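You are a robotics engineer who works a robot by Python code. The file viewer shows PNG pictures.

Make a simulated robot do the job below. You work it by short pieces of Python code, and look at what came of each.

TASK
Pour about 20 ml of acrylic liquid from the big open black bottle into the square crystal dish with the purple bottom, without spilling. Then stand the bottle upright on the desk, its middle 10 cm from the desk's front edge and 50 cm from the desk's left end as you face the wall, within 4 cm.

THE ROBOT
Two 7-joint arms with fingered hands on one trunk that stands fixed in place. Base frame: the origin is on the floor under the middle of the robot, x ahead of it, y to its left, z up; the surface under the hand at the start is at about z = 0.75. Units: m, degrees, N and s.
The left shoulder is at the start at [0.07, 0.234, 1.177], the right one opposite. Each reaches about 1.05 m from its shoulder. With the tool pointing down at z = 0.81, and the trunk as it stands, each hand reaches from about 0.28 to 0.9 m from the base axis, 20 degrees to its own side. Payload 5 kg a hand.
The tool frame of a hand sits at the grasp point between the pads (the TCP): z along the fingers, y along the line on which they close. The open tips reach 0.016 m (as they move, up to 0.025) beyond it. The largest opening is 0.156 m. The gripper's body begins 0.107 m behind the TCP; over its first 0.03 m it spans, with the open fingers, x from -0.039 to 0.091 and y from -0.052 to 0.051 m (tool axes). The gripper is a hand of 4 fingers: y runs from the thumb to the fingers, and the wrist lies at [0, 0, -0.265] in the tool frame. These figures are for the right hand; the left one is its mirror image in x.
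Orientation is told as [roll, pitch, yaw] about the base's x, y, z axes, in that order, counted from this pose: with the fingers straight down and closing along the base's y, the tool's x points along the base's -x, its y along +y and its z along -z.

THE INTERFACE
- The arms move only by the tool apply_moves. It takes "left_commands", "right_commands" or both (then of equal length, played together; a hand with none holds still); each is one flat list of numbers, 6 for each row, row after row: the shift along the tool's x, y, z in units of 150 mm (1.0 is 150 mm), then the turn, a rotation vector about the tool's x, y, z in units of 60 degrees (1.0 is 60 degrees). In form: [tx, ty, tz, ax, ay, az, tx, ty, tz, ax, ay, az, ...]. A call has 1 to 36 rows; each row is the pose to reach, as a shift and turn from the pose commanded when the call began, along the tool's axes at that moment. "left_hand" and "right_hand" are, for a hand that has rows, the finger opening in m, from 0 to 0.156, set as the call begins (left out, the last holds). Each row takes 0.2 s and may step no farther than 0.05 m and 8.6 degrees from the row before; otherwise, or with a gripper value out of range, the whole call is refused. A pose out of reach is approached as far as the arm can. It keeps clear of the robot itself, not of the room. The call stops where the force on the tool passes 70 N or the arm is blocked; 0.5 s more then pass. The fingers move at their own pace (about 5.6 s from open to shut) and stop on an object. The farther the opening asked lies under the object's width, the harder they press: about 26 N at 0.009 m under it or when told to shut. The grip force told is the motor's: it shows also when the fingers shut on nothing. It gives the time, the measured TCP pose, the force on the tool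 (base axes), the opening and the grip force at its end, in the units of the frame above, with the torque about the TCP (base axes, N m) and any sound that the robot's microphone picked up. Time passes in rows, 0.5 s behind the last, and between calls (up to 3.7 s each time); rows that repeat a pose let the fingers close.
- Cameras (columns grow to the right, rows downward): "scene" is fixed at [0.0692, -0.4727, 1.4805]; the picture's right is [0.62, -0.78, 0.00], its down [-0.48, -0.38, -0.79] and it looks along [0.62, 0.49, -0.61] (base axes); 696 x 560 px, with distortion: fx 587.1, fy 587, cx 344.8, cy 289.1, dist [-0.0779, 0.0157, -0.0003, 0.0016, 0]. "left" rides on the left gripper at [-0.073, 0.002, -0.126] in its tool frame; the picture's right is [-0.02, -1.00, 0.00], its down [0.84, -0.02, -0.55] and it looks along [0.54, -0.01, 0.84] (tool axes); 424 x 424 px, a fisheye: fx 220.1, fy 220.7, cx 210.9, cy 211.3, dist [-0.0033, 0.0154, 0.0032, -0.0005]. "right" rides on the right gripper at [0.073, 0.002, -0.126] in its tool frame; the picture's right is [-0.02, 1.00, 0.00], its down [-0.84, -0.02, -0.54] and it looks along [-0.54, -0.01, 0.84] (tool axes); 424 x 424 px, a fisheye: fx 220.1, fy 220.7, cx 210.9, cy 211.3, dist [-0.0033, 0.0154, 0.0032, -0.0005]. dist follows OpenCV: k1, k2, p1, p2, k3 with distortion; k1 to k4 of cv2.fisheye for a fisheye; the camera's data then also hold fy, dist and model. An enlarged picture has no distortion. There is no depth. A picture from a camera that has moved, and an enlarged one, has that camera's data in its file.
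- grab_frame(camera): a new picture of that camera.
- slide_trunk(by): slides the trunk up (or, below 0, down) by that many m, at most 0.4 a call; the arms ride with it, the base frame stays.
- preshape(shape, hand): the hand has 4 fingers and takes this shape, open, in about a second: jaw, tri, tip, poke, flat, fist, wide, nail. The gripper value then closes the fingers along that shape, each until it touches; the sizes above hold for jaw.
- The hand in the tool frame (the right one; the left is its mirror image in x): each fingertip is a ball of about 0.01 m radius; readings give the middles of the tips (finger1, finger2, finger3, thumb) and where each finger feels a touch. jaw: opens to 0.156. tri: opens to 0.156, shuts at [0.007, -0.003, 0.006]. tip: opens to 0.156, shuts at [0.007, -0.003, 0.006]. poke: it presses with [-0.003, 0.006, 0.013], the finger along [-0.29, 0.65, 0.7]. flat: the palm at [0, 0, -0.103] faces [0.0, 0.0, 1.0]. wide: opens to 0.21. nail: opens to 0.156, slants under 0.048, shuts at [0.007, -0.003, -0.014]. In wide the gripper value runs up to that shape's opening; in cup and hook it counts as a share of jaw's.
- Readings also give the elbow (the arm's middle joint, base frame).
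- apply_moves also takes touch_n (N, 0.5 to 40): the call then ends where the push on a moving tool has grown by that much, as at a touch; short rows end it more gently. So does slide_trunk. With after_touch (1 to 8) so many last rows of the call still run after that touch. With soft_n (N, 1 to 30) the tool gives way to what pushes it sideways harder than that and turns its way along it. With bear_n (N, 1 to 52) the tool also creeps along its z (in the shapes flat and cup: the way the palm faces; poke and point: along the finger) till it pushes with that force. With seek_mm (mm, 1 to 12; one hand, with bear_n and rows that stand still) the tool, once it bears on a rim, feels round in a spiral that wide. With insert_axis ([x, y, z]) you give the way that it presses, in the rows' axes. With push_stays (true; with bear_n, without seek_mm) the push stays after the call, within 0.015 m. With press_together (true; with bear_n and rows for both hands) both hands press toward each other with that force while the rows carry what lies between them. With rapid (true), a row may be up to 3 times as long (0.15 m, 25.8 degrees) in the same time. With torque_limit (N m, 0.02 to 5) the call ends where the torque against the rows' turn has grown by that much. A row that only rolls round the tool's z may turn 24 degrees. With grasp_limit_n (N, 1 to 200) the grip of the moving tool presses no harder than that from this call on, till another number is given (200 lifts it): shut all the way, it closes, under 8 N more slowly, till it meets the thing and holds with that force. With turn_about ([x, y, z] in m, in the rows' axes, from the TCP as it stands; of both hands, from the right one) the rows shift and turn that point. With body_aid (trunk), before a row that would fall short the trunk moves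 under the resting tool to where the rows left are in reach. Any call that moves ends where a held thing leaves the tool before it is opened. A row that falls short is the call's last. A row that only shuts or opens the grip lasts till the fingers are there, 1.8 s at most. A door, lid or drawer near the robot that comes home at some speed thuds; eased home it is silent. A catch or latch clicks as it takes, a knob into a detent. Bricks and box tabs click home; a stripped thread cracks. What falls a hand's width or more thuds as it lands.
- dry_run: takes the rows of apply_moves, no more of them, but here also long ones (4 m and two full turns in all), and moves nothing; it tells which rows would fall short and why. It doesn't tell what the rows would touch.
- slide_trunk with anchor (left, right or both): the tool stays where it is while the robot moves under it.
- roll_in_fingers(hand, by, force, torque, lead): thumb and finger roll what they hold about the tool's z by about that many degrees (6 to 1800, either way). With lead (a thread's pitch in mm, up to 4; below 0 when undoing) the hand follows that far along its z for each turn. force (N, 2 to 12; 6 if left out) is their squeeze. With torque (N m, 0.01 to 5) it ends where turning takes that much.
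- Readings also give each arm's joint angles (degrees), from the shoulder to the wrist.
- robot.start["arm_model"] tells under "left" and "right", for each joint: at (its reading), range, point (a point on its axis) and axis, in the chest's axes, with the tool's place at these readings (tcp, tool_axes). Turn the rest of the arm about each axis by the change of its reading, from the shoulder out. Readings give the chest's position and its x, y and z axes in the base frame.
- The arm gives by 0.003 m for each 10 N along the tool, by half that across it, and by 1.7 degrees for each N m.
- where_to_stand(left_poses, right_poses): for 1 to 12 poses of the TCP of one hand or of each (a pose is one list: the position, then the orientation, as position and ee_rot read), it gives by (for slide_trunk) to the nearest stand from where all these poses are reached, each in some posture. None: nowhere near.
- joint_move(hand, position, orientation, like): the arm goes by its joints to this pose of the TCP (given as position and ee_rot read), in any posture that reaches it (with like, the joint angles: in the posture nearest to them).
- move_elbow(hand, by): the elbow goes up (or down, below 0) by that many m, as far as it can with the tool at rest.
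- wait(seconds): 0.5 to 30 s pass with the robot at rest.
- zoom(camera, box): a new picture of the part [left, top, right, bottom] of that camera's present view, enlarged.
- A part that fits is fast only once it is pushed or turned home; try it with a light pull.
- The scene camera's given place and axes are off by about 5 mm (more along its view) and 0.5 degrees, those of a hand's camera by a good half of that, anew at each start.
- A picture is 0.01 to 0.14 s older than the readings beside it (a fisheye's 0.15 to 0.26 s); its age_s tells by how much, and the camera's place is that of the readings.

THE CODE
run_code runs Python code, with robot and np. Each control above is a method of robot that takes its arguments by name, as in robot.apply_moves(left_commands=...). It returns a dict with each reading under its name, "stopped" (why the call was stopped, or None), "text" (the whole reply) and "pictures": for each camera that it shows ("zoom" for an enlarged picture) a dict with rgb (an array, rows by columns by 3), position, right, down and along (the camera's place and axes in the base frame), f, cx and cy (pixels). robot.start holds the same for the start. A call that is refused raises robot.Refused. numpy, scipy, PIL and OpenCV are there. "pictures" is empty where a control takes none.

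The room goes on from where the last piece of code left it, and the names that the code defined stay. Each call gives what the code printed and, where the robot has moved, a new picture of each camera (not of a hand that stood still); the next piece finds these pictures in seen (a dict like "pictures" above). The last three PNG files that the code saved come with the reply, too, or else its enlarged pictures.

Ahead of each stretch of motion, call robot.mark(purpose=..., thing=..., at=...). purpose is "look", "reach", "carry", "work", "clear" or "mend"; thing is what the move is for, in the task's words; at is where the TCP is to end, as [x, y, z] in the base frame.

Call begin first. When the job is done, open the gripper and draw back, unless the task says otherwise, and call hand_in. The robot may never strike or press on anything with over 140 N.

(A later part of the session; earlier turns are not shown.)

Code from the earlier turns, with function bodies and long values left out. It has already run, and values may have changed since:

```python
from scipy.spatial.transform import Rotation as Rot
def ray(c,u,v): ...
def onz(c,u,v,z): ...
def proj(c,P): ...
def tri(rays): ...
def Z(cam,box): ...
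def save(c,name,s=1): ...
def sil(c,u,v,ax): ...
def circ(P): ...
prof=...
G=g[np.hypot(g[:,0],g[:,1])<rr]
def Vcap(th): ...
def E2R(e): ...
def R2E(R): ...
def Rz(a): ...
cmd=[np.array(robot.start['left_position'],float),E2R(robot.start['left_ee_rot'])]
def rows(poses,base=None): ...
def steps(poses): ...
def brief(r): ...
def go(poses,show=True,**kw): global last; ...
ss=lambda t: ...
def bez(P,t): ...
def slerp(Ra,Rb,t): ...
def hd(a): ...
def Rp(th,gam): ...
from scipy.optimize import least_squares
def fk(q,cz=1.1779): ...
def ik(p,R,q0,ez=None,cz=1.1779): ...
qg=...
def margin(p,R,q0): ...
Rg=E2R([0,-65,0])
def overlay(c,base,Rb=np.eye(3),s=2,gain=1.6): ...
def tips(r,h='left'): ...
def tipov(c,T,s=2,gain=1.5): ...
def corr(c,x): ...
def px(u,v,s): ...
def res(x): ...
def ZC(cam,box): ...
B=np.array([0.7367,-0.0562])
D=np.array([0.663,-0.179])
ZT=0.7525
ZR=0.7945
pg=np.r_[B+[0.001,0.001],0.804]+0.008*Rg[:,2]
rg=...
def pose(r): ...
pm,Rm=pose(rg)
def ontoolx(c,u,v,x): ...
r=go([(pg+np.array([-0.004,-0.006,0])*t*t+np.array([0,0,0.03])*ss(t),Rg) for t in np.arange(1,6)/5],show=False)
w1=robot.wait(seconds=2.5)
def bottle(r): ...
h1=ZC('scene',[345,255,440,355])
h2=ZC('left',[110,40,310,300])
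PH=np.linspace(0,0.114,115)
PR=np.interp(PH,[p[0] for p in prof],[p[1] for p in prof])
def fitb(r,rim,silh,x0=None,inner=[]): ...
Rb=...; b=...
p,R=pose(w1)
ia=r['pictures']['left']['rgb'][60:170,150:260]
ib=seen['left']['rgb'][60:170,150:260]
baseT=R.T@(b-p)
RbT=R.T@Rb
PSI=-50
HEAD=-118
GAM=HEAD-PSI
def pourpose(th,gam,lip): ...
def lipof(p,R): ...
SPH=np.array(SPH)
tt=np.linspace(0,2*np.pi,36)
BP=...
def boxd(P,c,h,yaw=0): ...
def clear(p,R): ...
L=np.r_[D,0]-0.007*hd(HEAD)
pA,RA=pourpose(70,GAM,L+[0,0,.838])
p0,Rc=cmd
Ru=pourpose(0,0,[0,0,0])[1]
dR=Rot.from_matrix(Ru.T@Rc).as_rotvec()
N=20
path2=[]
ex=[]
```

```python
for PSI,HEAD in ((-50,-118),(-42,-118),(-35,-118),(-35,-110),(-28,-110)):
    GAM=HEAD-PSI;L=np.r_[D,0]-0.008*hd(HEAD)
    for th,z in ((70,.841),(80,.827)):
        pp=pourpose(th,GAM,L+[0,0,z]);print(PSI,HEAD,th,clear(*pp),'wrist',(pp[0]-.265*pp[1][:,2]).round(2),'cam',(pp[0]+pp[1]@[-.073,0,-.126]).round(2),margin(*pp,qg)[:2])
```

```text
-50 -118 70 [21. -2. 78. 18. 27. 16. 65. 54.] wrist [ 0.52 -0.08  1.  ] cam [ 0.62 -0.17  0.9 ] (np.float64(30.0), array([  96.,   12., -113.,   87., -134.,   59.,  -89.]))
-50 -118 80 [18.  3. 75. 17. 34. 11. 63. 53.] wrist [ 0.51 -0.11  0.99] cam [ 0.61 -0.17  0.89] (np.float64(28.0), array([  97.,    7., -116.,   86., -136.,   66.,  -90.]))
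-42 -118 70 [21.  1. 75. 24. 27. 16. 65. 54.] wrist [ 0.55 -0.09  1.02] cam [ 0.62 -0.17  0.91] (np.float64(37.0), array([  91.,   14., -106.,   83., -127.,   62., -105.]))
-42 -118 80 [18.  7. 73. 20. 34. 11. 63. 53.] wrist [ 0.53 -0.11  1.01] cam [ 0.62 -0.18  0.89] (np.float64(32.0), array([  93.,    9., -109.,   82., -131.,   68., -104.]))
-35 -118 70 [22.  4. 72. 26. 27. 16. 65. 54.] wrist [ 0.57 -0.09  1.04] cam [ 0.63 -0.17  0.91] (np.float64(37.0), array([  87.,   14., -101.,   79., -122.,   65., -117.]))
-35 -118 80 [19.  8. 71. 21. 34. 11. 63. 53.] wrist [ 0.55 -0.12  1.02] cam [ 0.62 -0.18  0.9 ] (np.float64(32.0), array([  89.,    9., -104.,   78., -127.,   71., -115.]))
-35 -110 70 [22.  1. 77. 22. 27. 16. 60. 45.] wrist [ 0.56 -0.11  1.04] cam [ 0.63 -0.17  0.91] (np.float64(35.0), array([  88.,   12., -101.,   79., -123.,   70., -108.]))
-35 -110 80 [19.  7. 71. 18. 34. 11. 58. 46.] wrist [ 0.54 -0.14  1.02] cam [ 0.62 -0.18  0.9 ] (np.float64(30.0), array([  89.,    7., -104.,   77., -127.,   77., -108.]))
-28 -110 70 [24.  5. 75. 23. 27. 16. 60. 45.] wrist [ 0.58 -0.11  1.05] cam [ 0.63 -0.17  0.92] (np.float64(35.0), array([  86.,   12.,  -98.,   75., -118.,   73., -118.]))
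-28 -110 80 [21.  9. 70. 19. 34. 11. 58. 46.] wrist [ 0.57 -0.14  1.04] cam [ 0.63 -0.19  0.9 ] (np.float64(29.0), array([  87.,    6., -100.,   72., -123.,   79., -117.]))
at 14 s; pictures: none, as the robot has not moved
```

```python
PSI=-38;HEAD=-120;GAM=HEAD-PSI;L=np.r_[D,0]-0.008*hd(HEAD)
DBOX=[390,352,476,422]
ref_s=ZC('scene',DBOX); ref_r=ZC('right',[300,126,352,172])
pA,RA=pourpose(70,GAM,L+[0,0,.846])
N=23;path2=[]
for t in np.arange(1,N+1)/N:
    u=ss(t); R_=pourpose(70*u,GAM*u,[0,0,0])[1]@Rot.from_rotvec(dR*(1-u)).as_matrix()
    p_=p0+(pA-p0)*u+np.array([0,0,.012])*np.sin(np.pi*u)
    path2.append((p_,R_))
C=np.array([clear(*pp) for pp in path2]);print(C.min(0),C[:,1],steps(path2))
ex=[pourpose(th,GAM,L+[0,0,z]) for th,z in ((78,.83),(86,.823))]
d=robot.dry_run(left_commands=rows(path2+ex))['text'];print(d)
if d.startswith('every') and C.min()>=3 and steps(path2)[1]<8.5:
    robot.mark(purpose='work',thing='pour acrylic liquid from the black bottle into the square crystal dish',at=[float(x) for x in pA])
    r=go(path2)
    h1=ZC('scene',[375,320,480,425]); h2=ZC('left',[110,20,340,290]); h3=ZC('right',[295,120,400,215])
    save(overlay(h1,*bottle(r),gain=1.2),'h1.png');save(overlay(h2,*bottle(r),gain=1.2),'h2.png');save(overlay(h3,*bottle(r),gain=1.2),'h3.png')
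    print(lipof(*pose(r)),np.degrees(np.arccos(bottle(r)[1][2,2])))
```

```text
[27.  5.  3. 30. 29. 21. 53. 57.] [29. 29. 30. 30. 31. 32. 32. 32. 33. 33. 34. 35. 33. 28. 23. 19. 15. 12.  9.  7.  6.  6.  5.] (np.float64(0.003556350908587097), np.float64(7.098501737404101))
every row is in reach
left fingertips at the last pose, as now bent (base frame): [[0.733, -0.13, 0.827], [0.747, -0.091, 0.845], [0.699, -0.067, 0.802], [0.694, -0.11, 0.793]]
stopped None
clock: 18.4
left_position: [0.714, -0.1048, 0.8196]
left_ee_rot: [35.2, 4.3, -101.9]
left_force: [0.0, 0.0, -2.3]
left_ft_torque: [0.0, 0.02, 0.02]
left_opening: 0.0444
left_grasp_force: 14.9
left_shape: jaw
left_fingertips: [[-0.0224, 0.0267, 0.0053], [0.0217, 0.0348, 0.0064], [0.0218, -0.0348, 0.0064], [-0.0212, -0.0283, 0.0039]]
left_touch: [[-0.0208, 0.022, 0.0021], [0.022, 0.028, 0.0058], [0.0229, -0.0282, 0.0065], [-0.0216, -0.0248, -0.0017]]
left_joint angles: [107.5, 4.6, -126.6, 79.2, -103.8, 47.3, -106.8]
left_elbow: [0.412, 0.2359, 1.2658]
left joints allow a turn about the tool's z of: [60.0, -310.0]
trunk travel left (down, up): [-0.563, 0.377]
chest position: [0.0011, -0.0006, 1.1783]
[ 0.6665 -0.1744  0.8456] 70.12511234835561
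at 19 s; pictures: scene, left, h1.png, h2.png, h3.png
```

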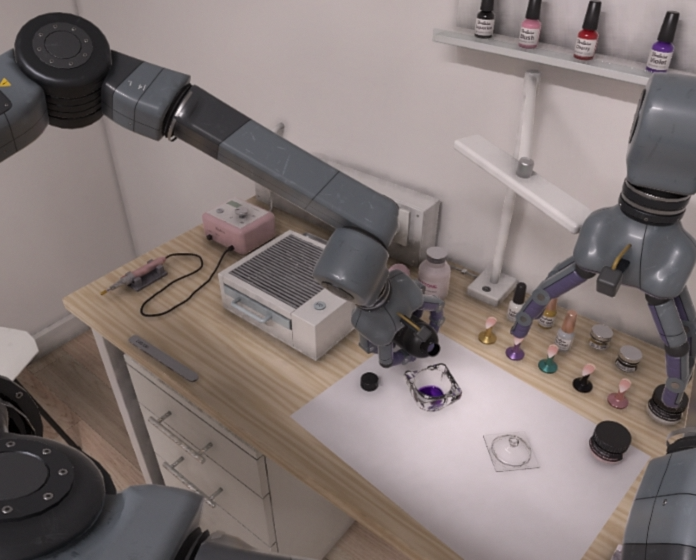

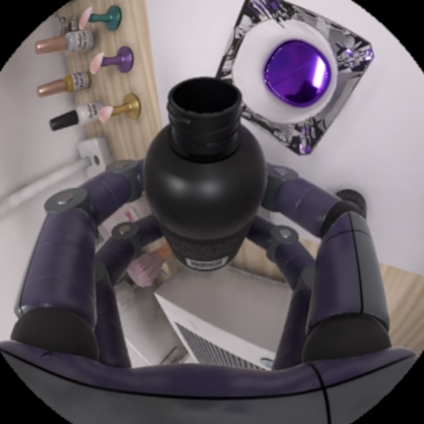

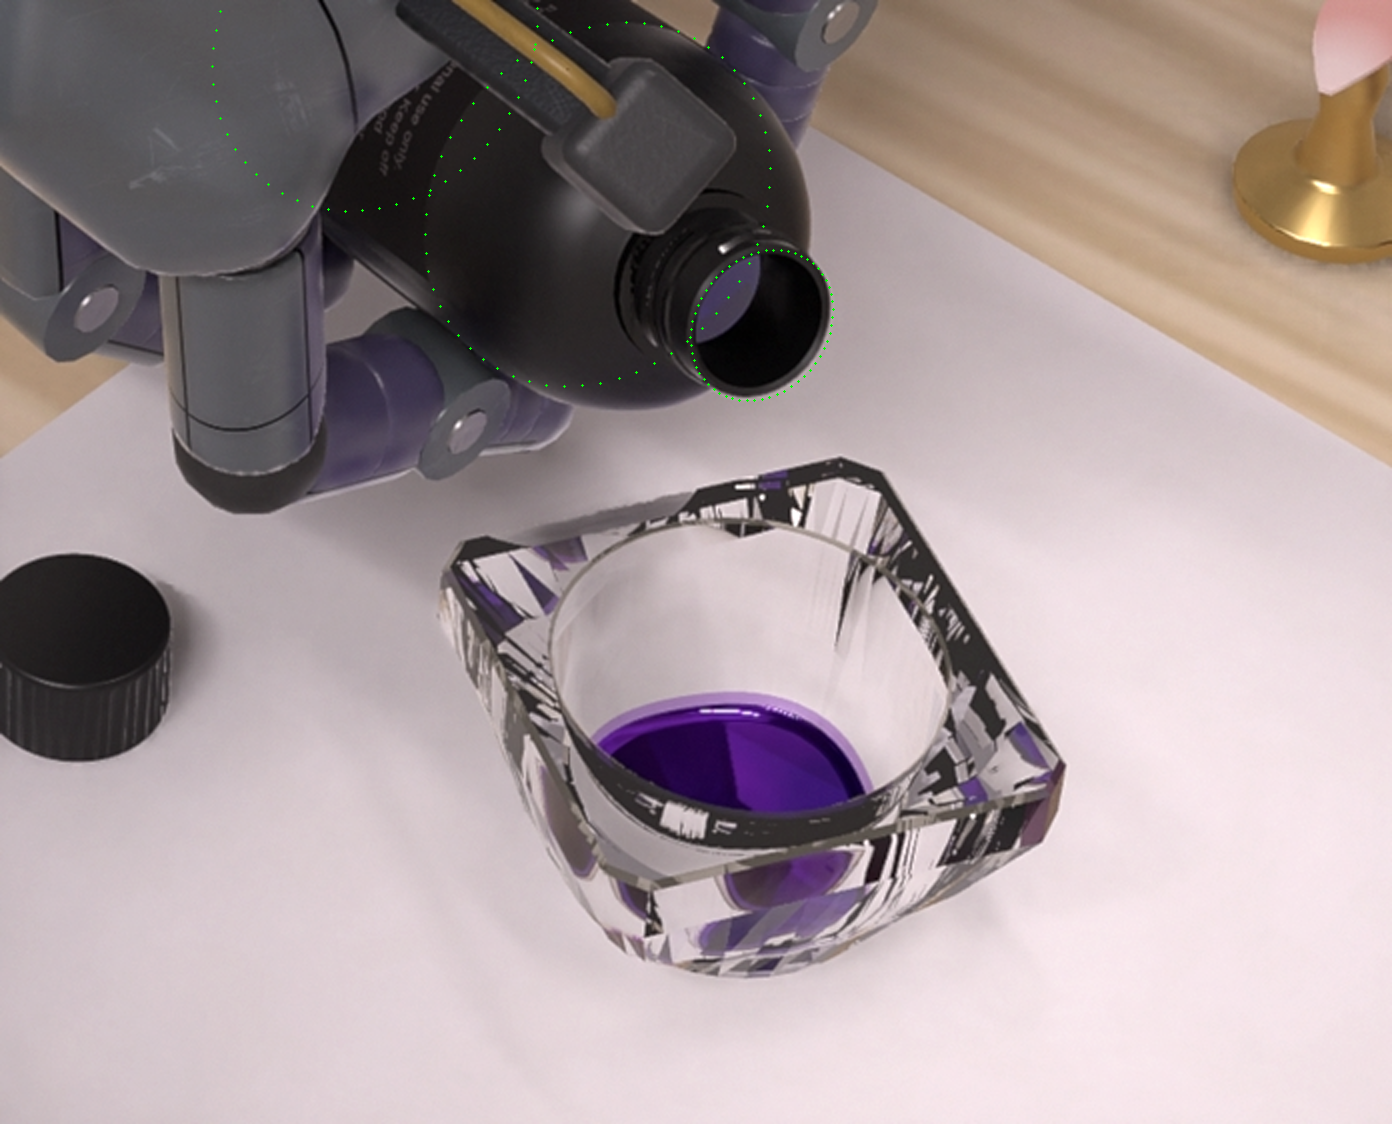

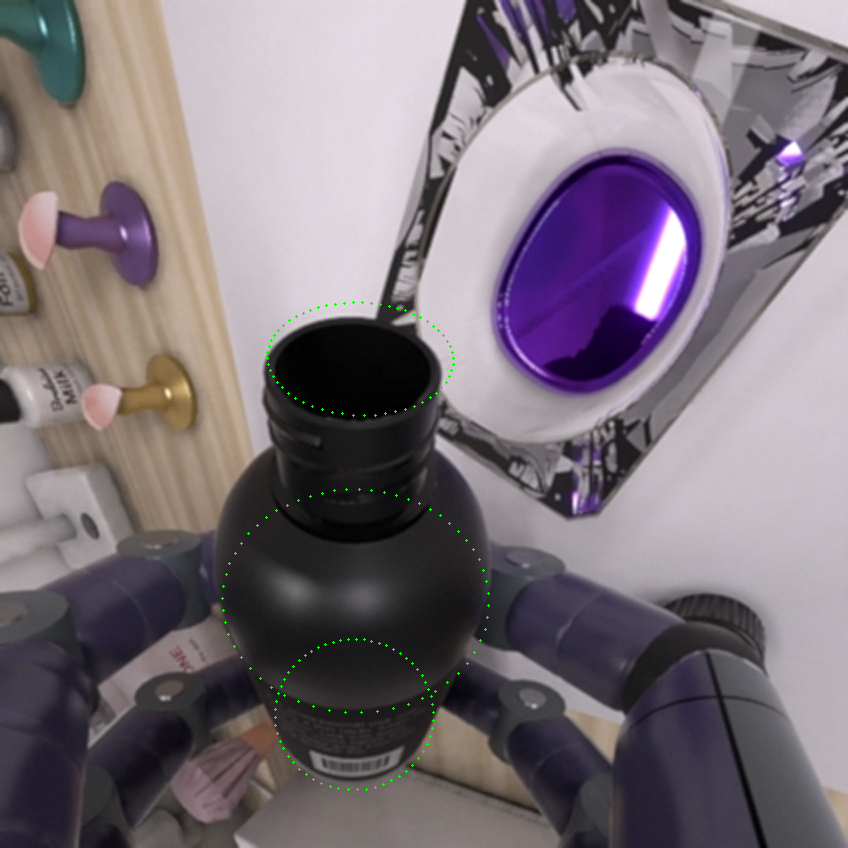

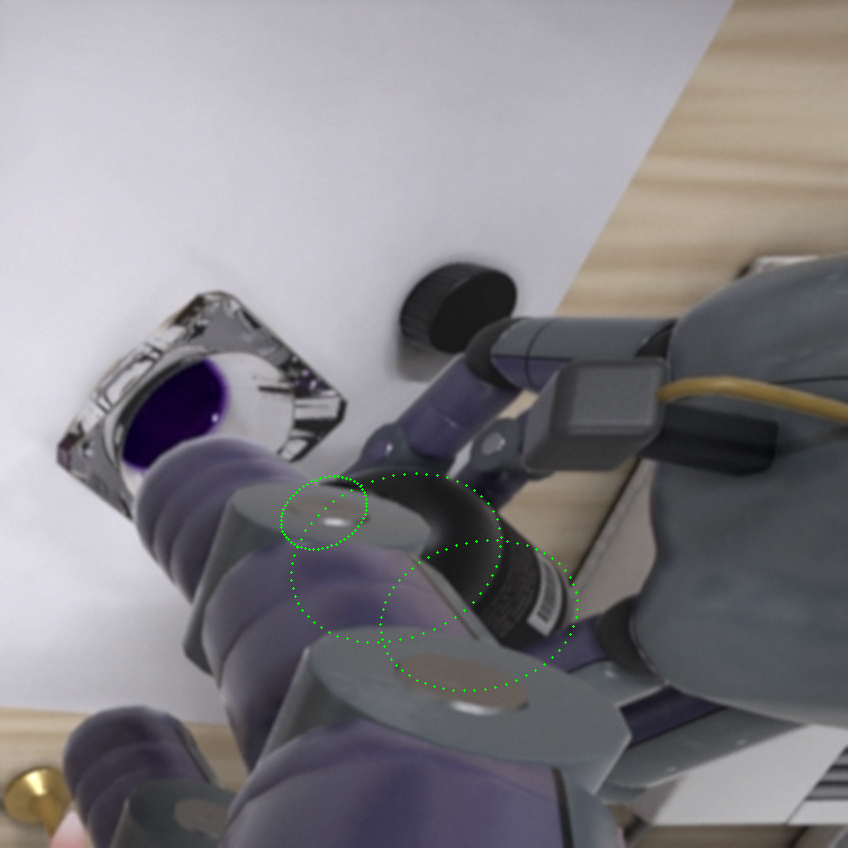

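```python
print('rim',circ([onz(h2,*px(u,v,2),ZR) for u,v in ((610,57),(690,85),(728,170),(715,270),(660,370),(590,430),(520,443),(455,415),(417,310),(430,225),(480,125),(545,72))]))
for z in (.760,.763,.766): print(z,circ([onz(h2,*px(u,v,2),z) for u,v in ((620,149),(680,175),(703,240),(685,315),(640,372),(580,395),(520,370),(497,305),(515,238),(560,178))]),circ([onz(h1,*px(u,v,2),z) for u,v in ((590,738),(630,710),(680,695),(730,692),(790,702),(840,733),(873,787))]))
print('thumb knuckle',tri([ray(h1,*px(467,431,2)),ray(h2,*px(524,560,2))]))
cur=[70.,.846]
def tilt(th,z,n,hold=0,**kw):
    a,b=cur
    P=[pourpose(a+(th-a)*ss(t),GAM,L+[0,0,b+(z-b)*ss(t)]) for t in np.arange(1,n+1)/n]
    r=go(P+[P[-1]]*hold,show=False,**kw);cur[:]=[th,z]
    print(r['clock'],'lip',lipof(*pose(r)),'tilt',np.degrees(np.arccos(bottle(r)[1][2,2])).round(2),r['left_force'],r.get('left_mean force'),clear(*P[-1]),[l for l in r['text'].split('\n') if 'sound' in l])
    return r
PB=[392,335,472,415]
def look():
    global v1,v2
    v1=ZC('scene',PB); v2=ZC('left',[165,15,345,150]); save(v1,'v1.png',2);save(v2,'v2.png',2)
r=tilt(76,.833,7);look()
```

```text
rim (array([ 0.6658, -0.1778]), 0.0293, 0.0004)
0.76 (array([ 0.6658, -0.1777]), 0.0236, 0.00035) (array([ 0.6666, -0.1766]), 0.0233, 0.00048)
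0.763 (array([ 0.665 , -0.1775]), 0.0231, 0.00034) (array([ 0.6641, -0.1778]), 0.0232, 0.00048)
0.766 (array([ 0.6643, -0.1773]), 0.0226, 0.00034) (array([ 0.6616, -0.1791]), 0.0231, 0.00048)
thumb knuckle (array([ 0.6656, -0.1256,  0.8089]), [0.0, 0.0])
22.8 lip [ 0.666  -0.1741  0.8315] tilt 75.78 [0.7, -0.5, -2.0] None [20.  6. 71. 23. 32. 14. 66. 56.] []
at 23 s; pictures: scene, left, v1.png, v2.png
```

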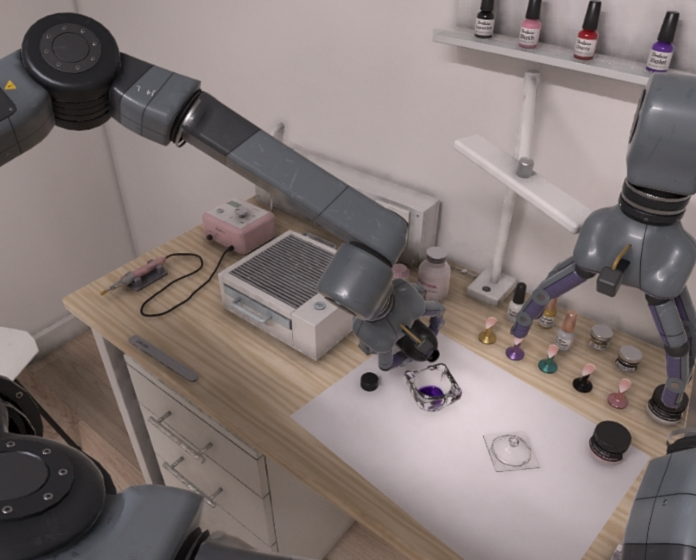

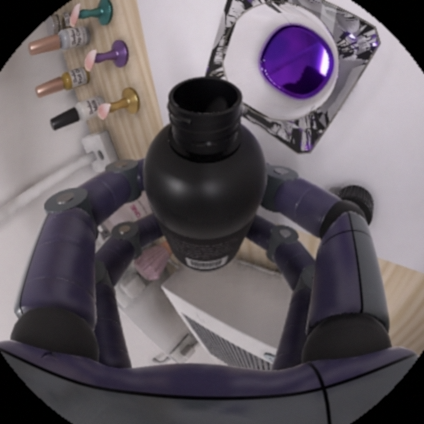

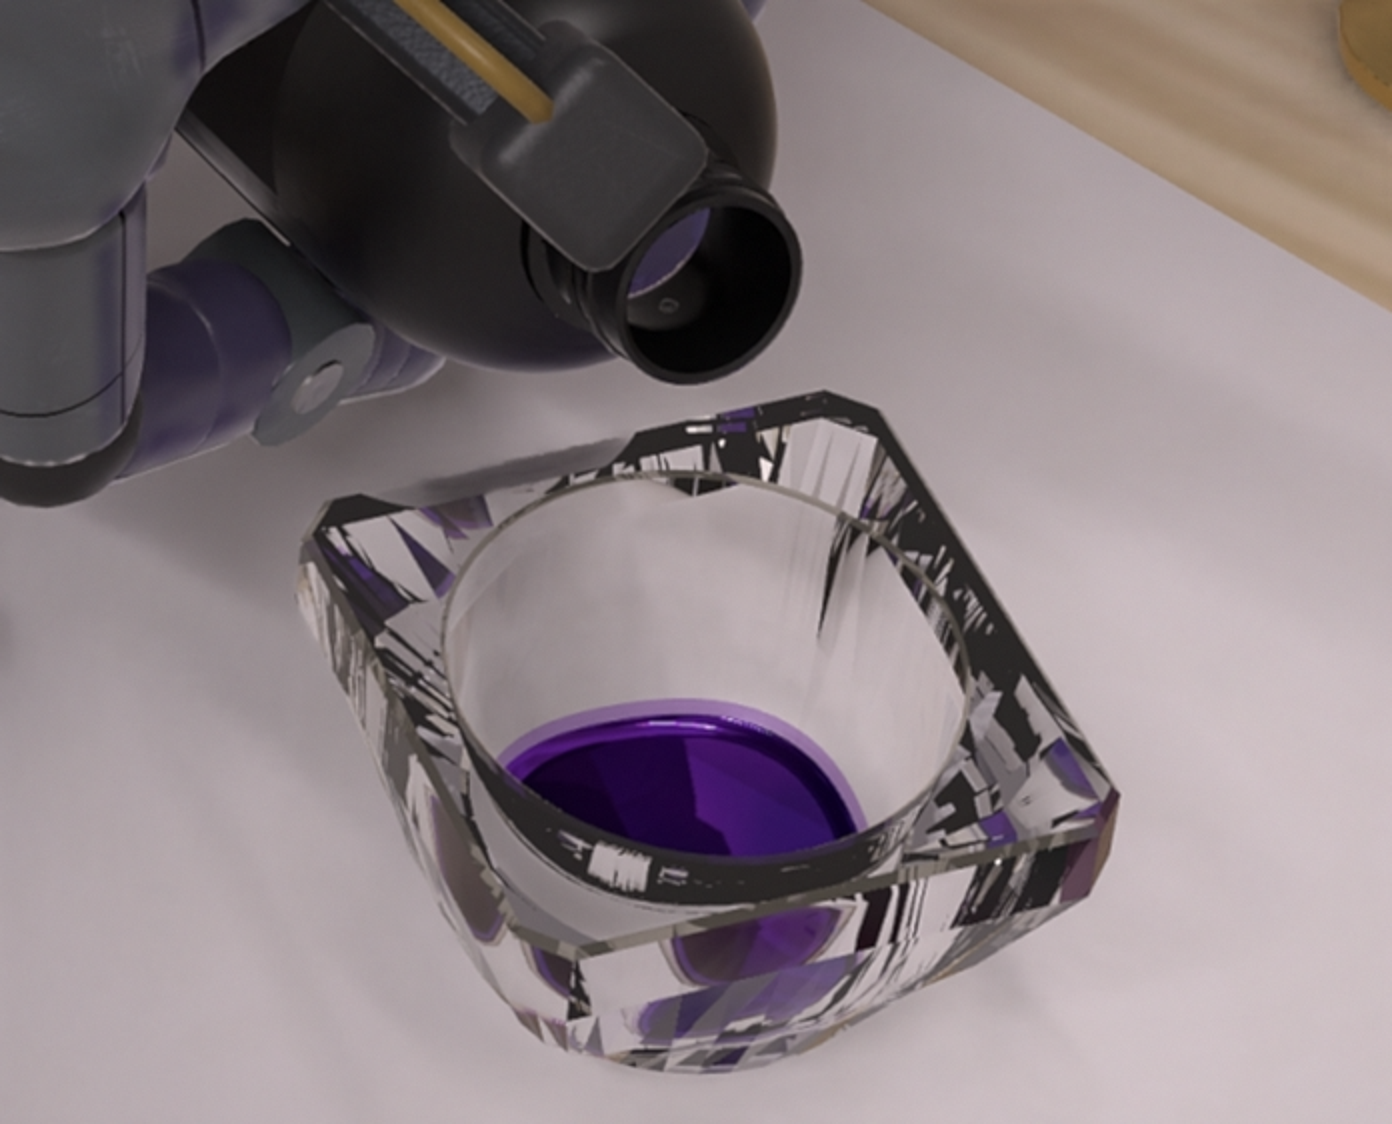

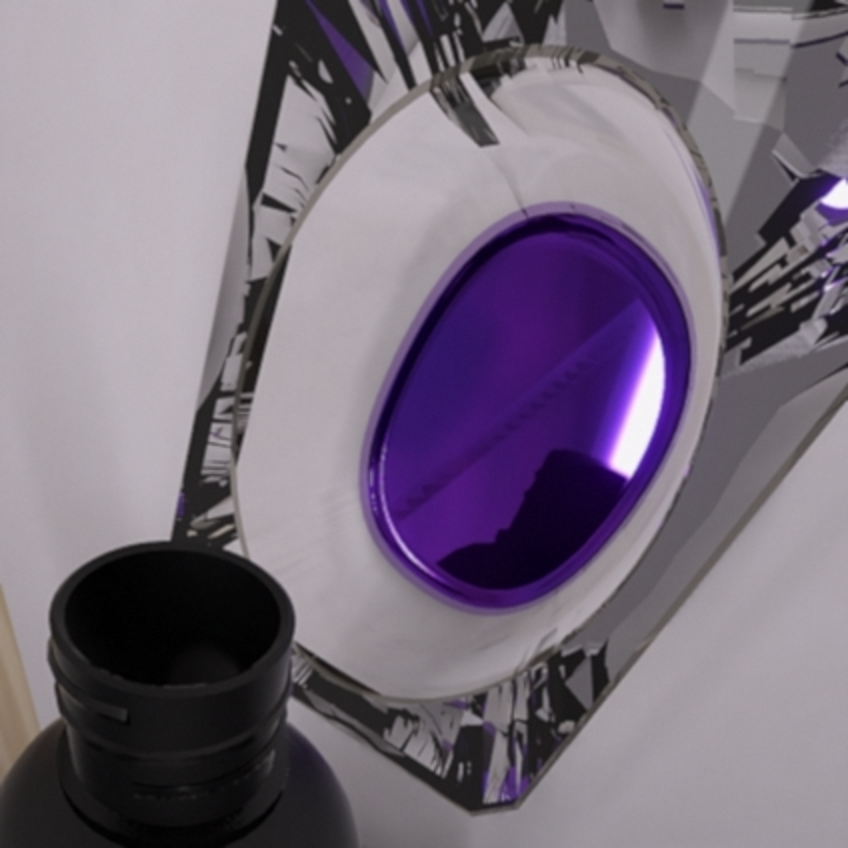

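```python
e1,e2=v1,v2
m1=ZC('scene',[422,342,446,364])
save(np.clip(m1['rgb']*2.2,0,255).astype(np.uint8),'m1.png')
b,Rb=fitb(r,[(v2,*px(u,v,2)) for u,v in ((50,612),(295,620),(172,541),(172,696))]+[(v1,*px(u,v,2)) for u,v in ((802,265),(690,385),(770,345),(785,212),(617,315))],[(v1,*px(u,v,2)) for u,v in ((777,120),(540,371),(178,132),(400,325))])
print('tilt',np.degrees(np.arccos(Rb[2,2])))
lipz=(b+Rb[:,2]*.134)[2]-0.0105*np.hypot(*Rb[:2,2])
for u,v in ((630,295),(650,288),(672,273),(690,255),(703,232),(709,212)):
    o,d=ray(v1,*px(u,v,2)); ts=np.linspace(0.85,1.05,4000);P=o+ts[:,None]*d;Q=(P-b)@Rb
    ok=(Q[:,2]<0.125)&(np.hypot(Q[:,0],Q[:,1])>np.interp(Q[:,2],PH,PR)-0.001)
    i=np.argmax(ok);print(P[i],Q[i],P[i,2]-lipz,((G@Rb[2]+b[2])<P[i,2]).sum()*.07**3)
```

```text
fit [ 0.0025  0.0005 -0.0001] [-0.1886 -0.4496] [-0.2 -0.2  0.1 -0.2 -0.4 -0.1 -0.3  0.4  0.4  0.2  0.4  0.2 -0.7  0.5  0.1 -0.  -0.  -0.1]
tilt 75.30894649568684
[ 0.6778 -0.1564  0.8279] [ 0.0082 -0.0067  0.1141] -0.005138399648311309 159.17429500000006
[ 0.6799 -0.1577  0.8282] [ 0.0096 -0.0045  0.1143] -0.004863661315188894 160.77610500000006
[ 0.6826 -0.1589  0.8292] [ 0.0105 -0.0016  0.1142] -0.0038031089797339046 167.04202900000004
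[ 0.6848 -0.1597  0.8309] [0.0105 0.0013 0.1143] -0.0020886057511801948 177.12074100000004
[ 0.6867 -0.16    0.8333] [0.0097 0.0043 0.1143] 0.00025878674125645595 190.80644100000006
[ 0.6878 -0.1599  0.8355] [0.0085 0.0064 0.1141] 0.002453042160771135 203.33417300000005
at 24 s; pictures: m1.png
```

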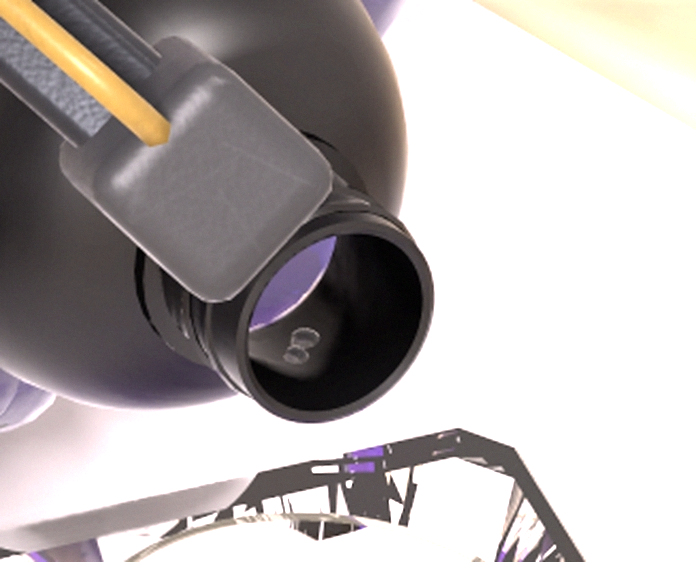

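```python
r=tilt(79.5,.827,6);look()
m1=ZC('scene',[420,344,448,370]);save(np.clip(m1['rgb']*2.0,0,255).astype(np.uint8),'m1.png')
```

```text
25.7 lip [ 0.6662 -0.1722  0.8259] tilt 79.5 [0.3, -0.4, -3.2] None [18.  8. 71. 21. 33. 11. 65. 55.] []
at 26 s; pictures: scene, left, v1.png, v2.png, m1.png
```

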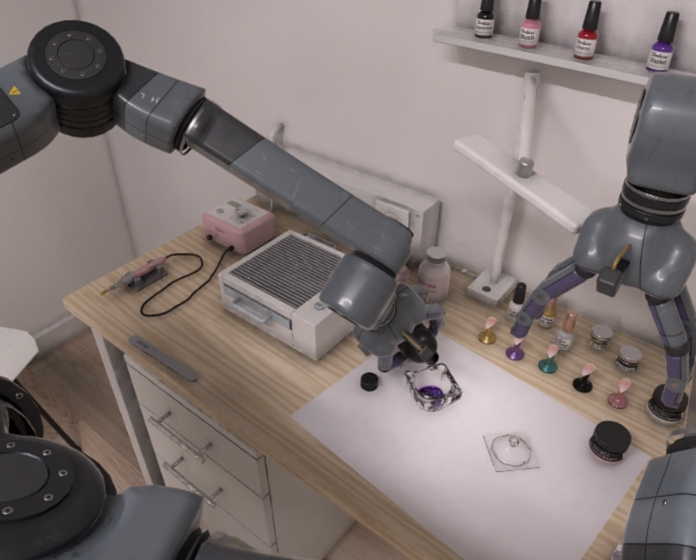

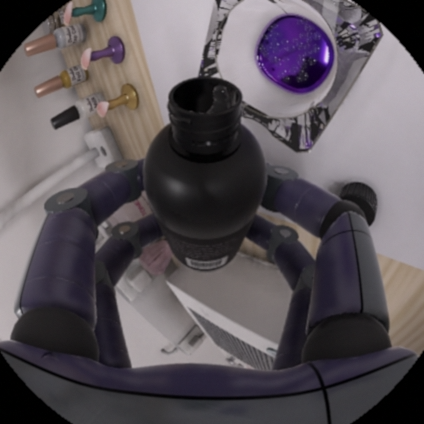

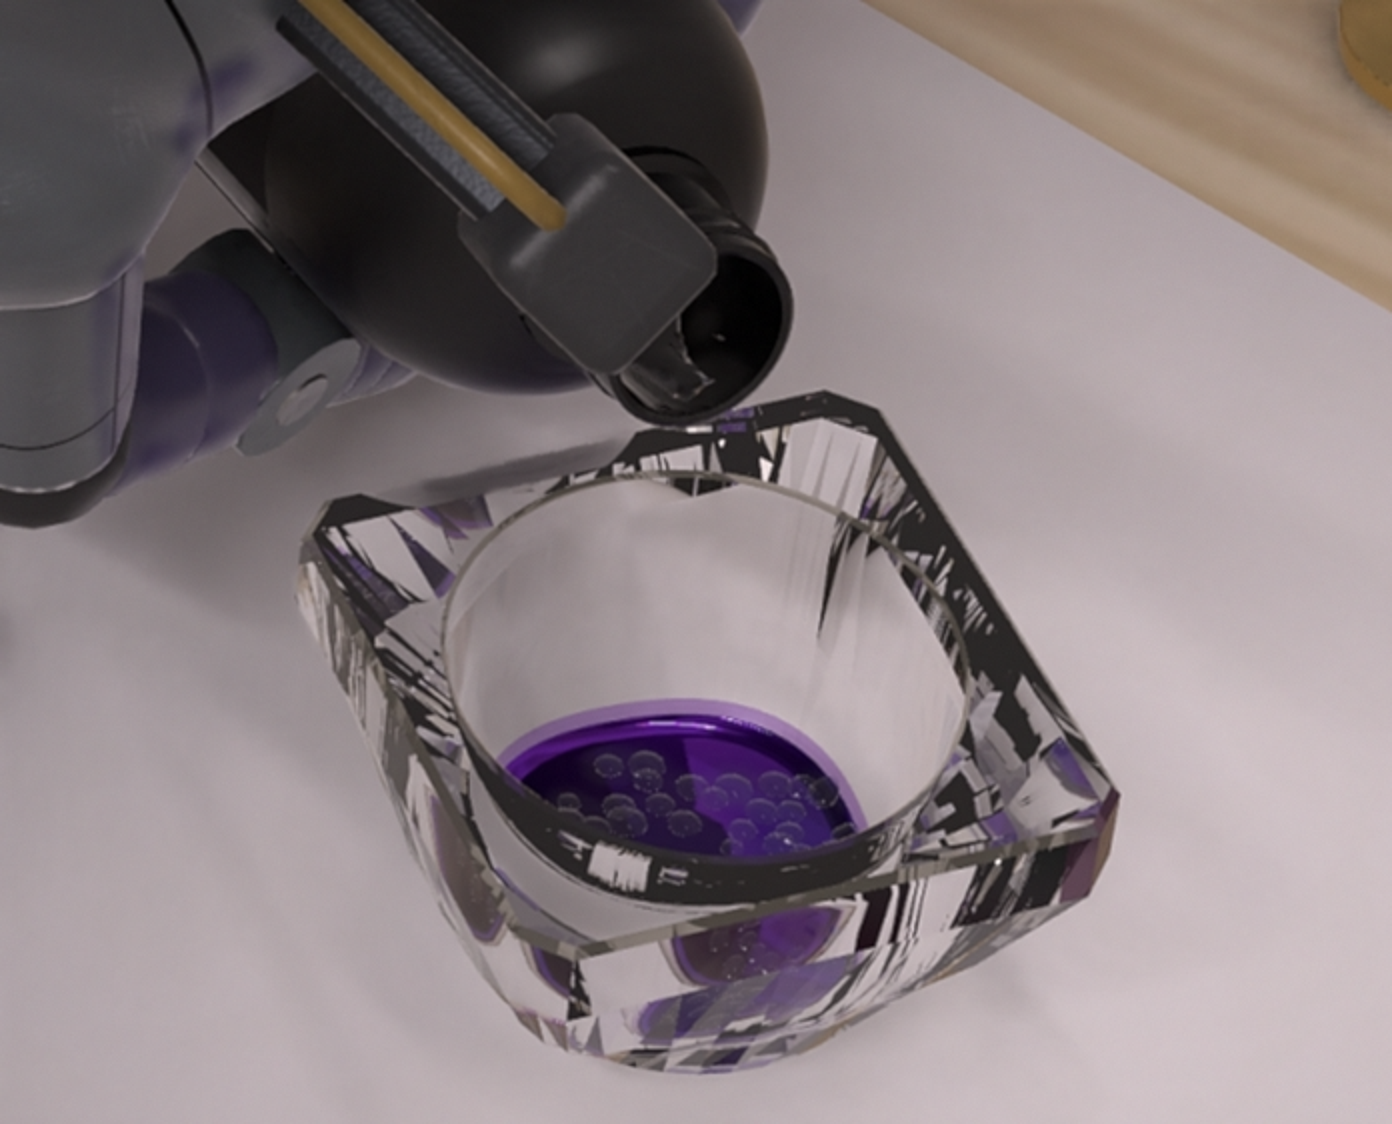

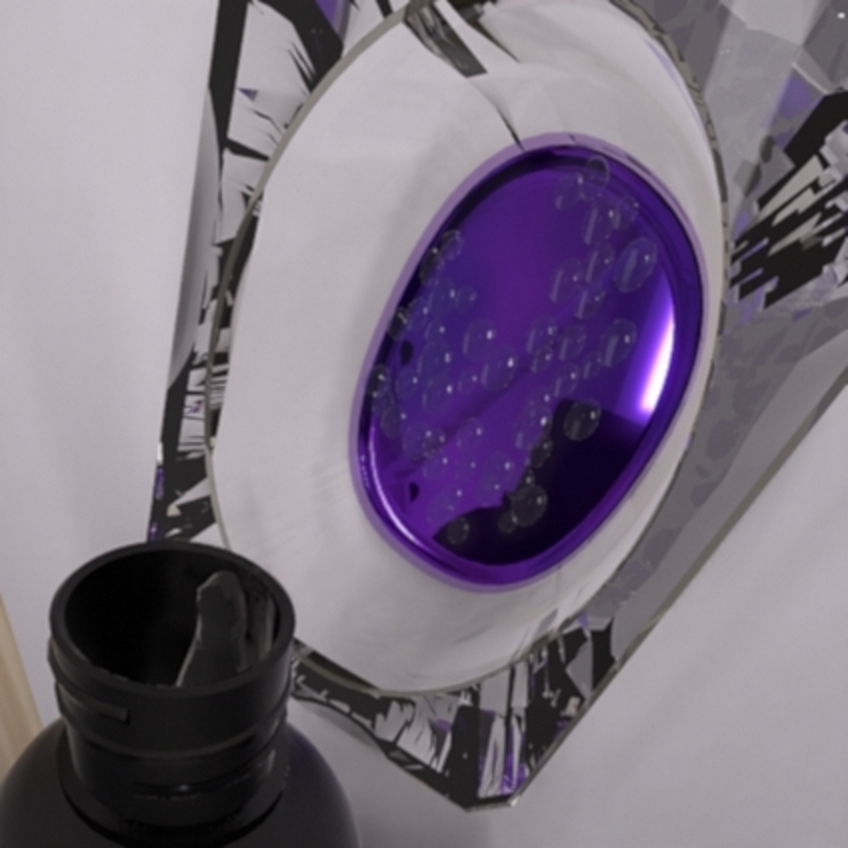

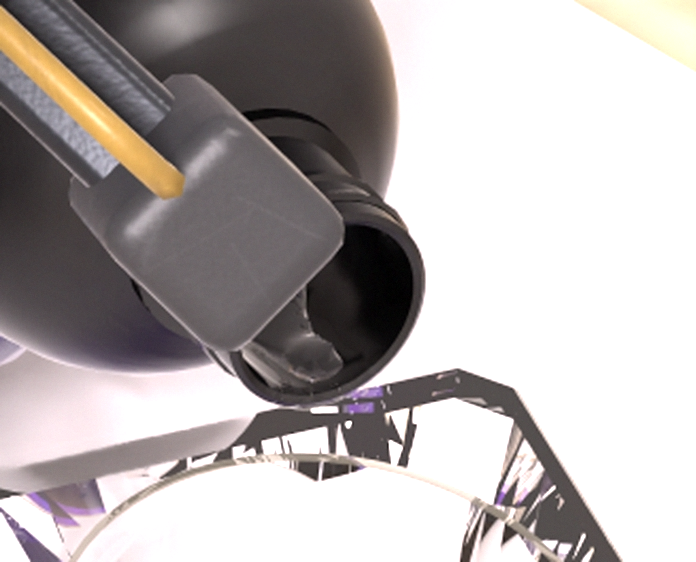

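```python
r=tilt(80.6,.826,4,hold=5);look()
```

```text
28.2 lip [ 0.6662 -0.1728  0.8255] tilt 80.48 [0.4, 0.7, -2.7] [0.24, -0.03, -1.71] [18.  9. 71. 21. 35. 11. 65. 55.] []
at 29 s; pictures: scene, v1.png, v2.png
```

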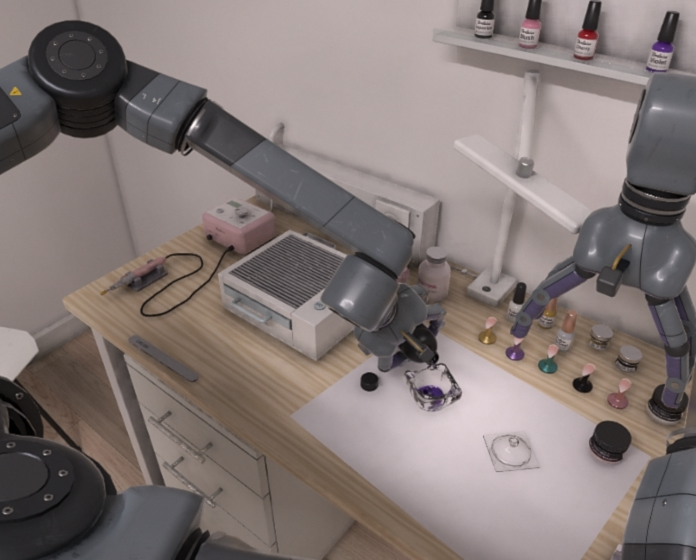

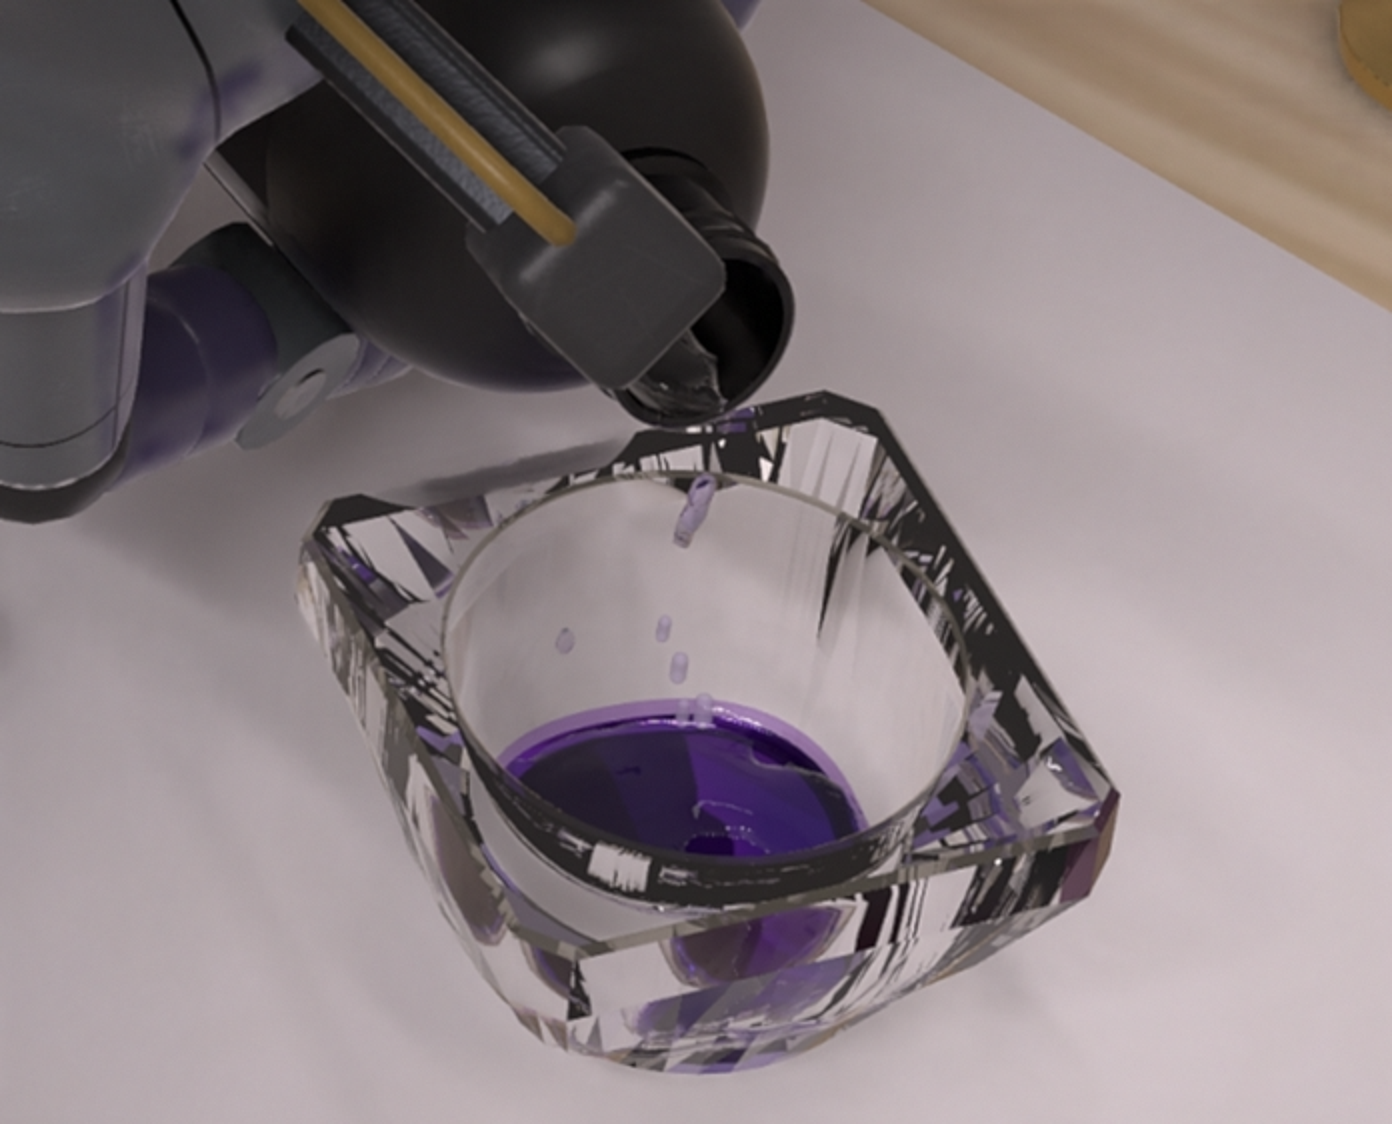

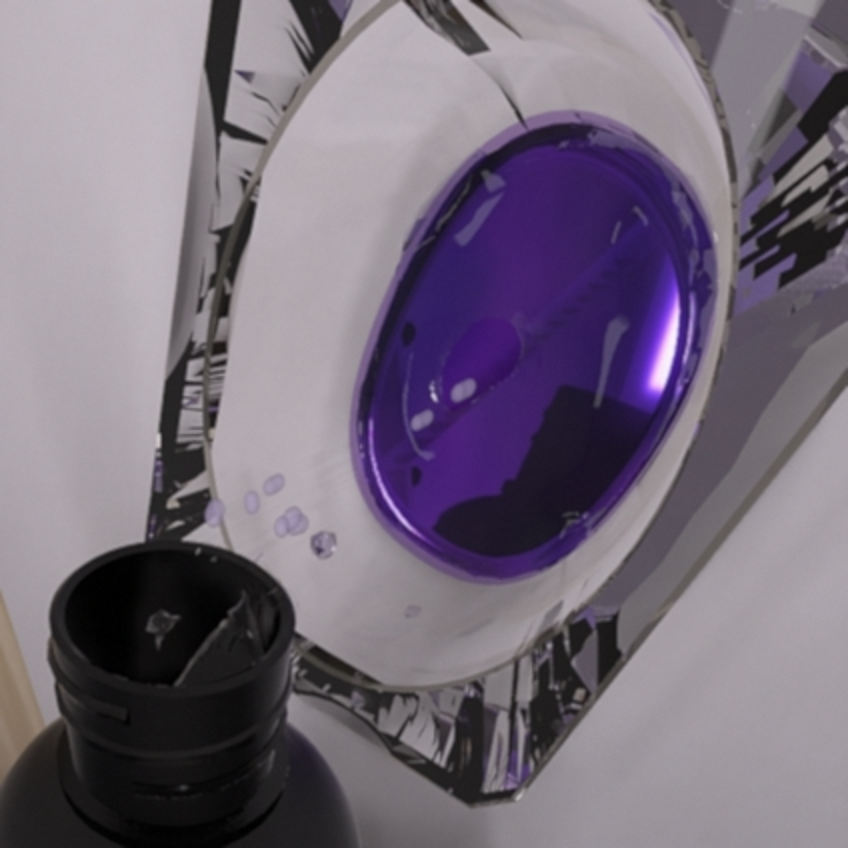

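```python
r=tilt(81.5,.8255,4,hold=5);look()
```

```text
34.8 lip [ 0.6652 -0.1727  0.8244] tilt 81.58 [-0.2, 0.1, -2.0] [0.26, -0.23, -1.84] [19.  9. 71. 21. 36. 11. 65. 55.] []
at 36 s; pictures: scene, v1.png, v2.png
```

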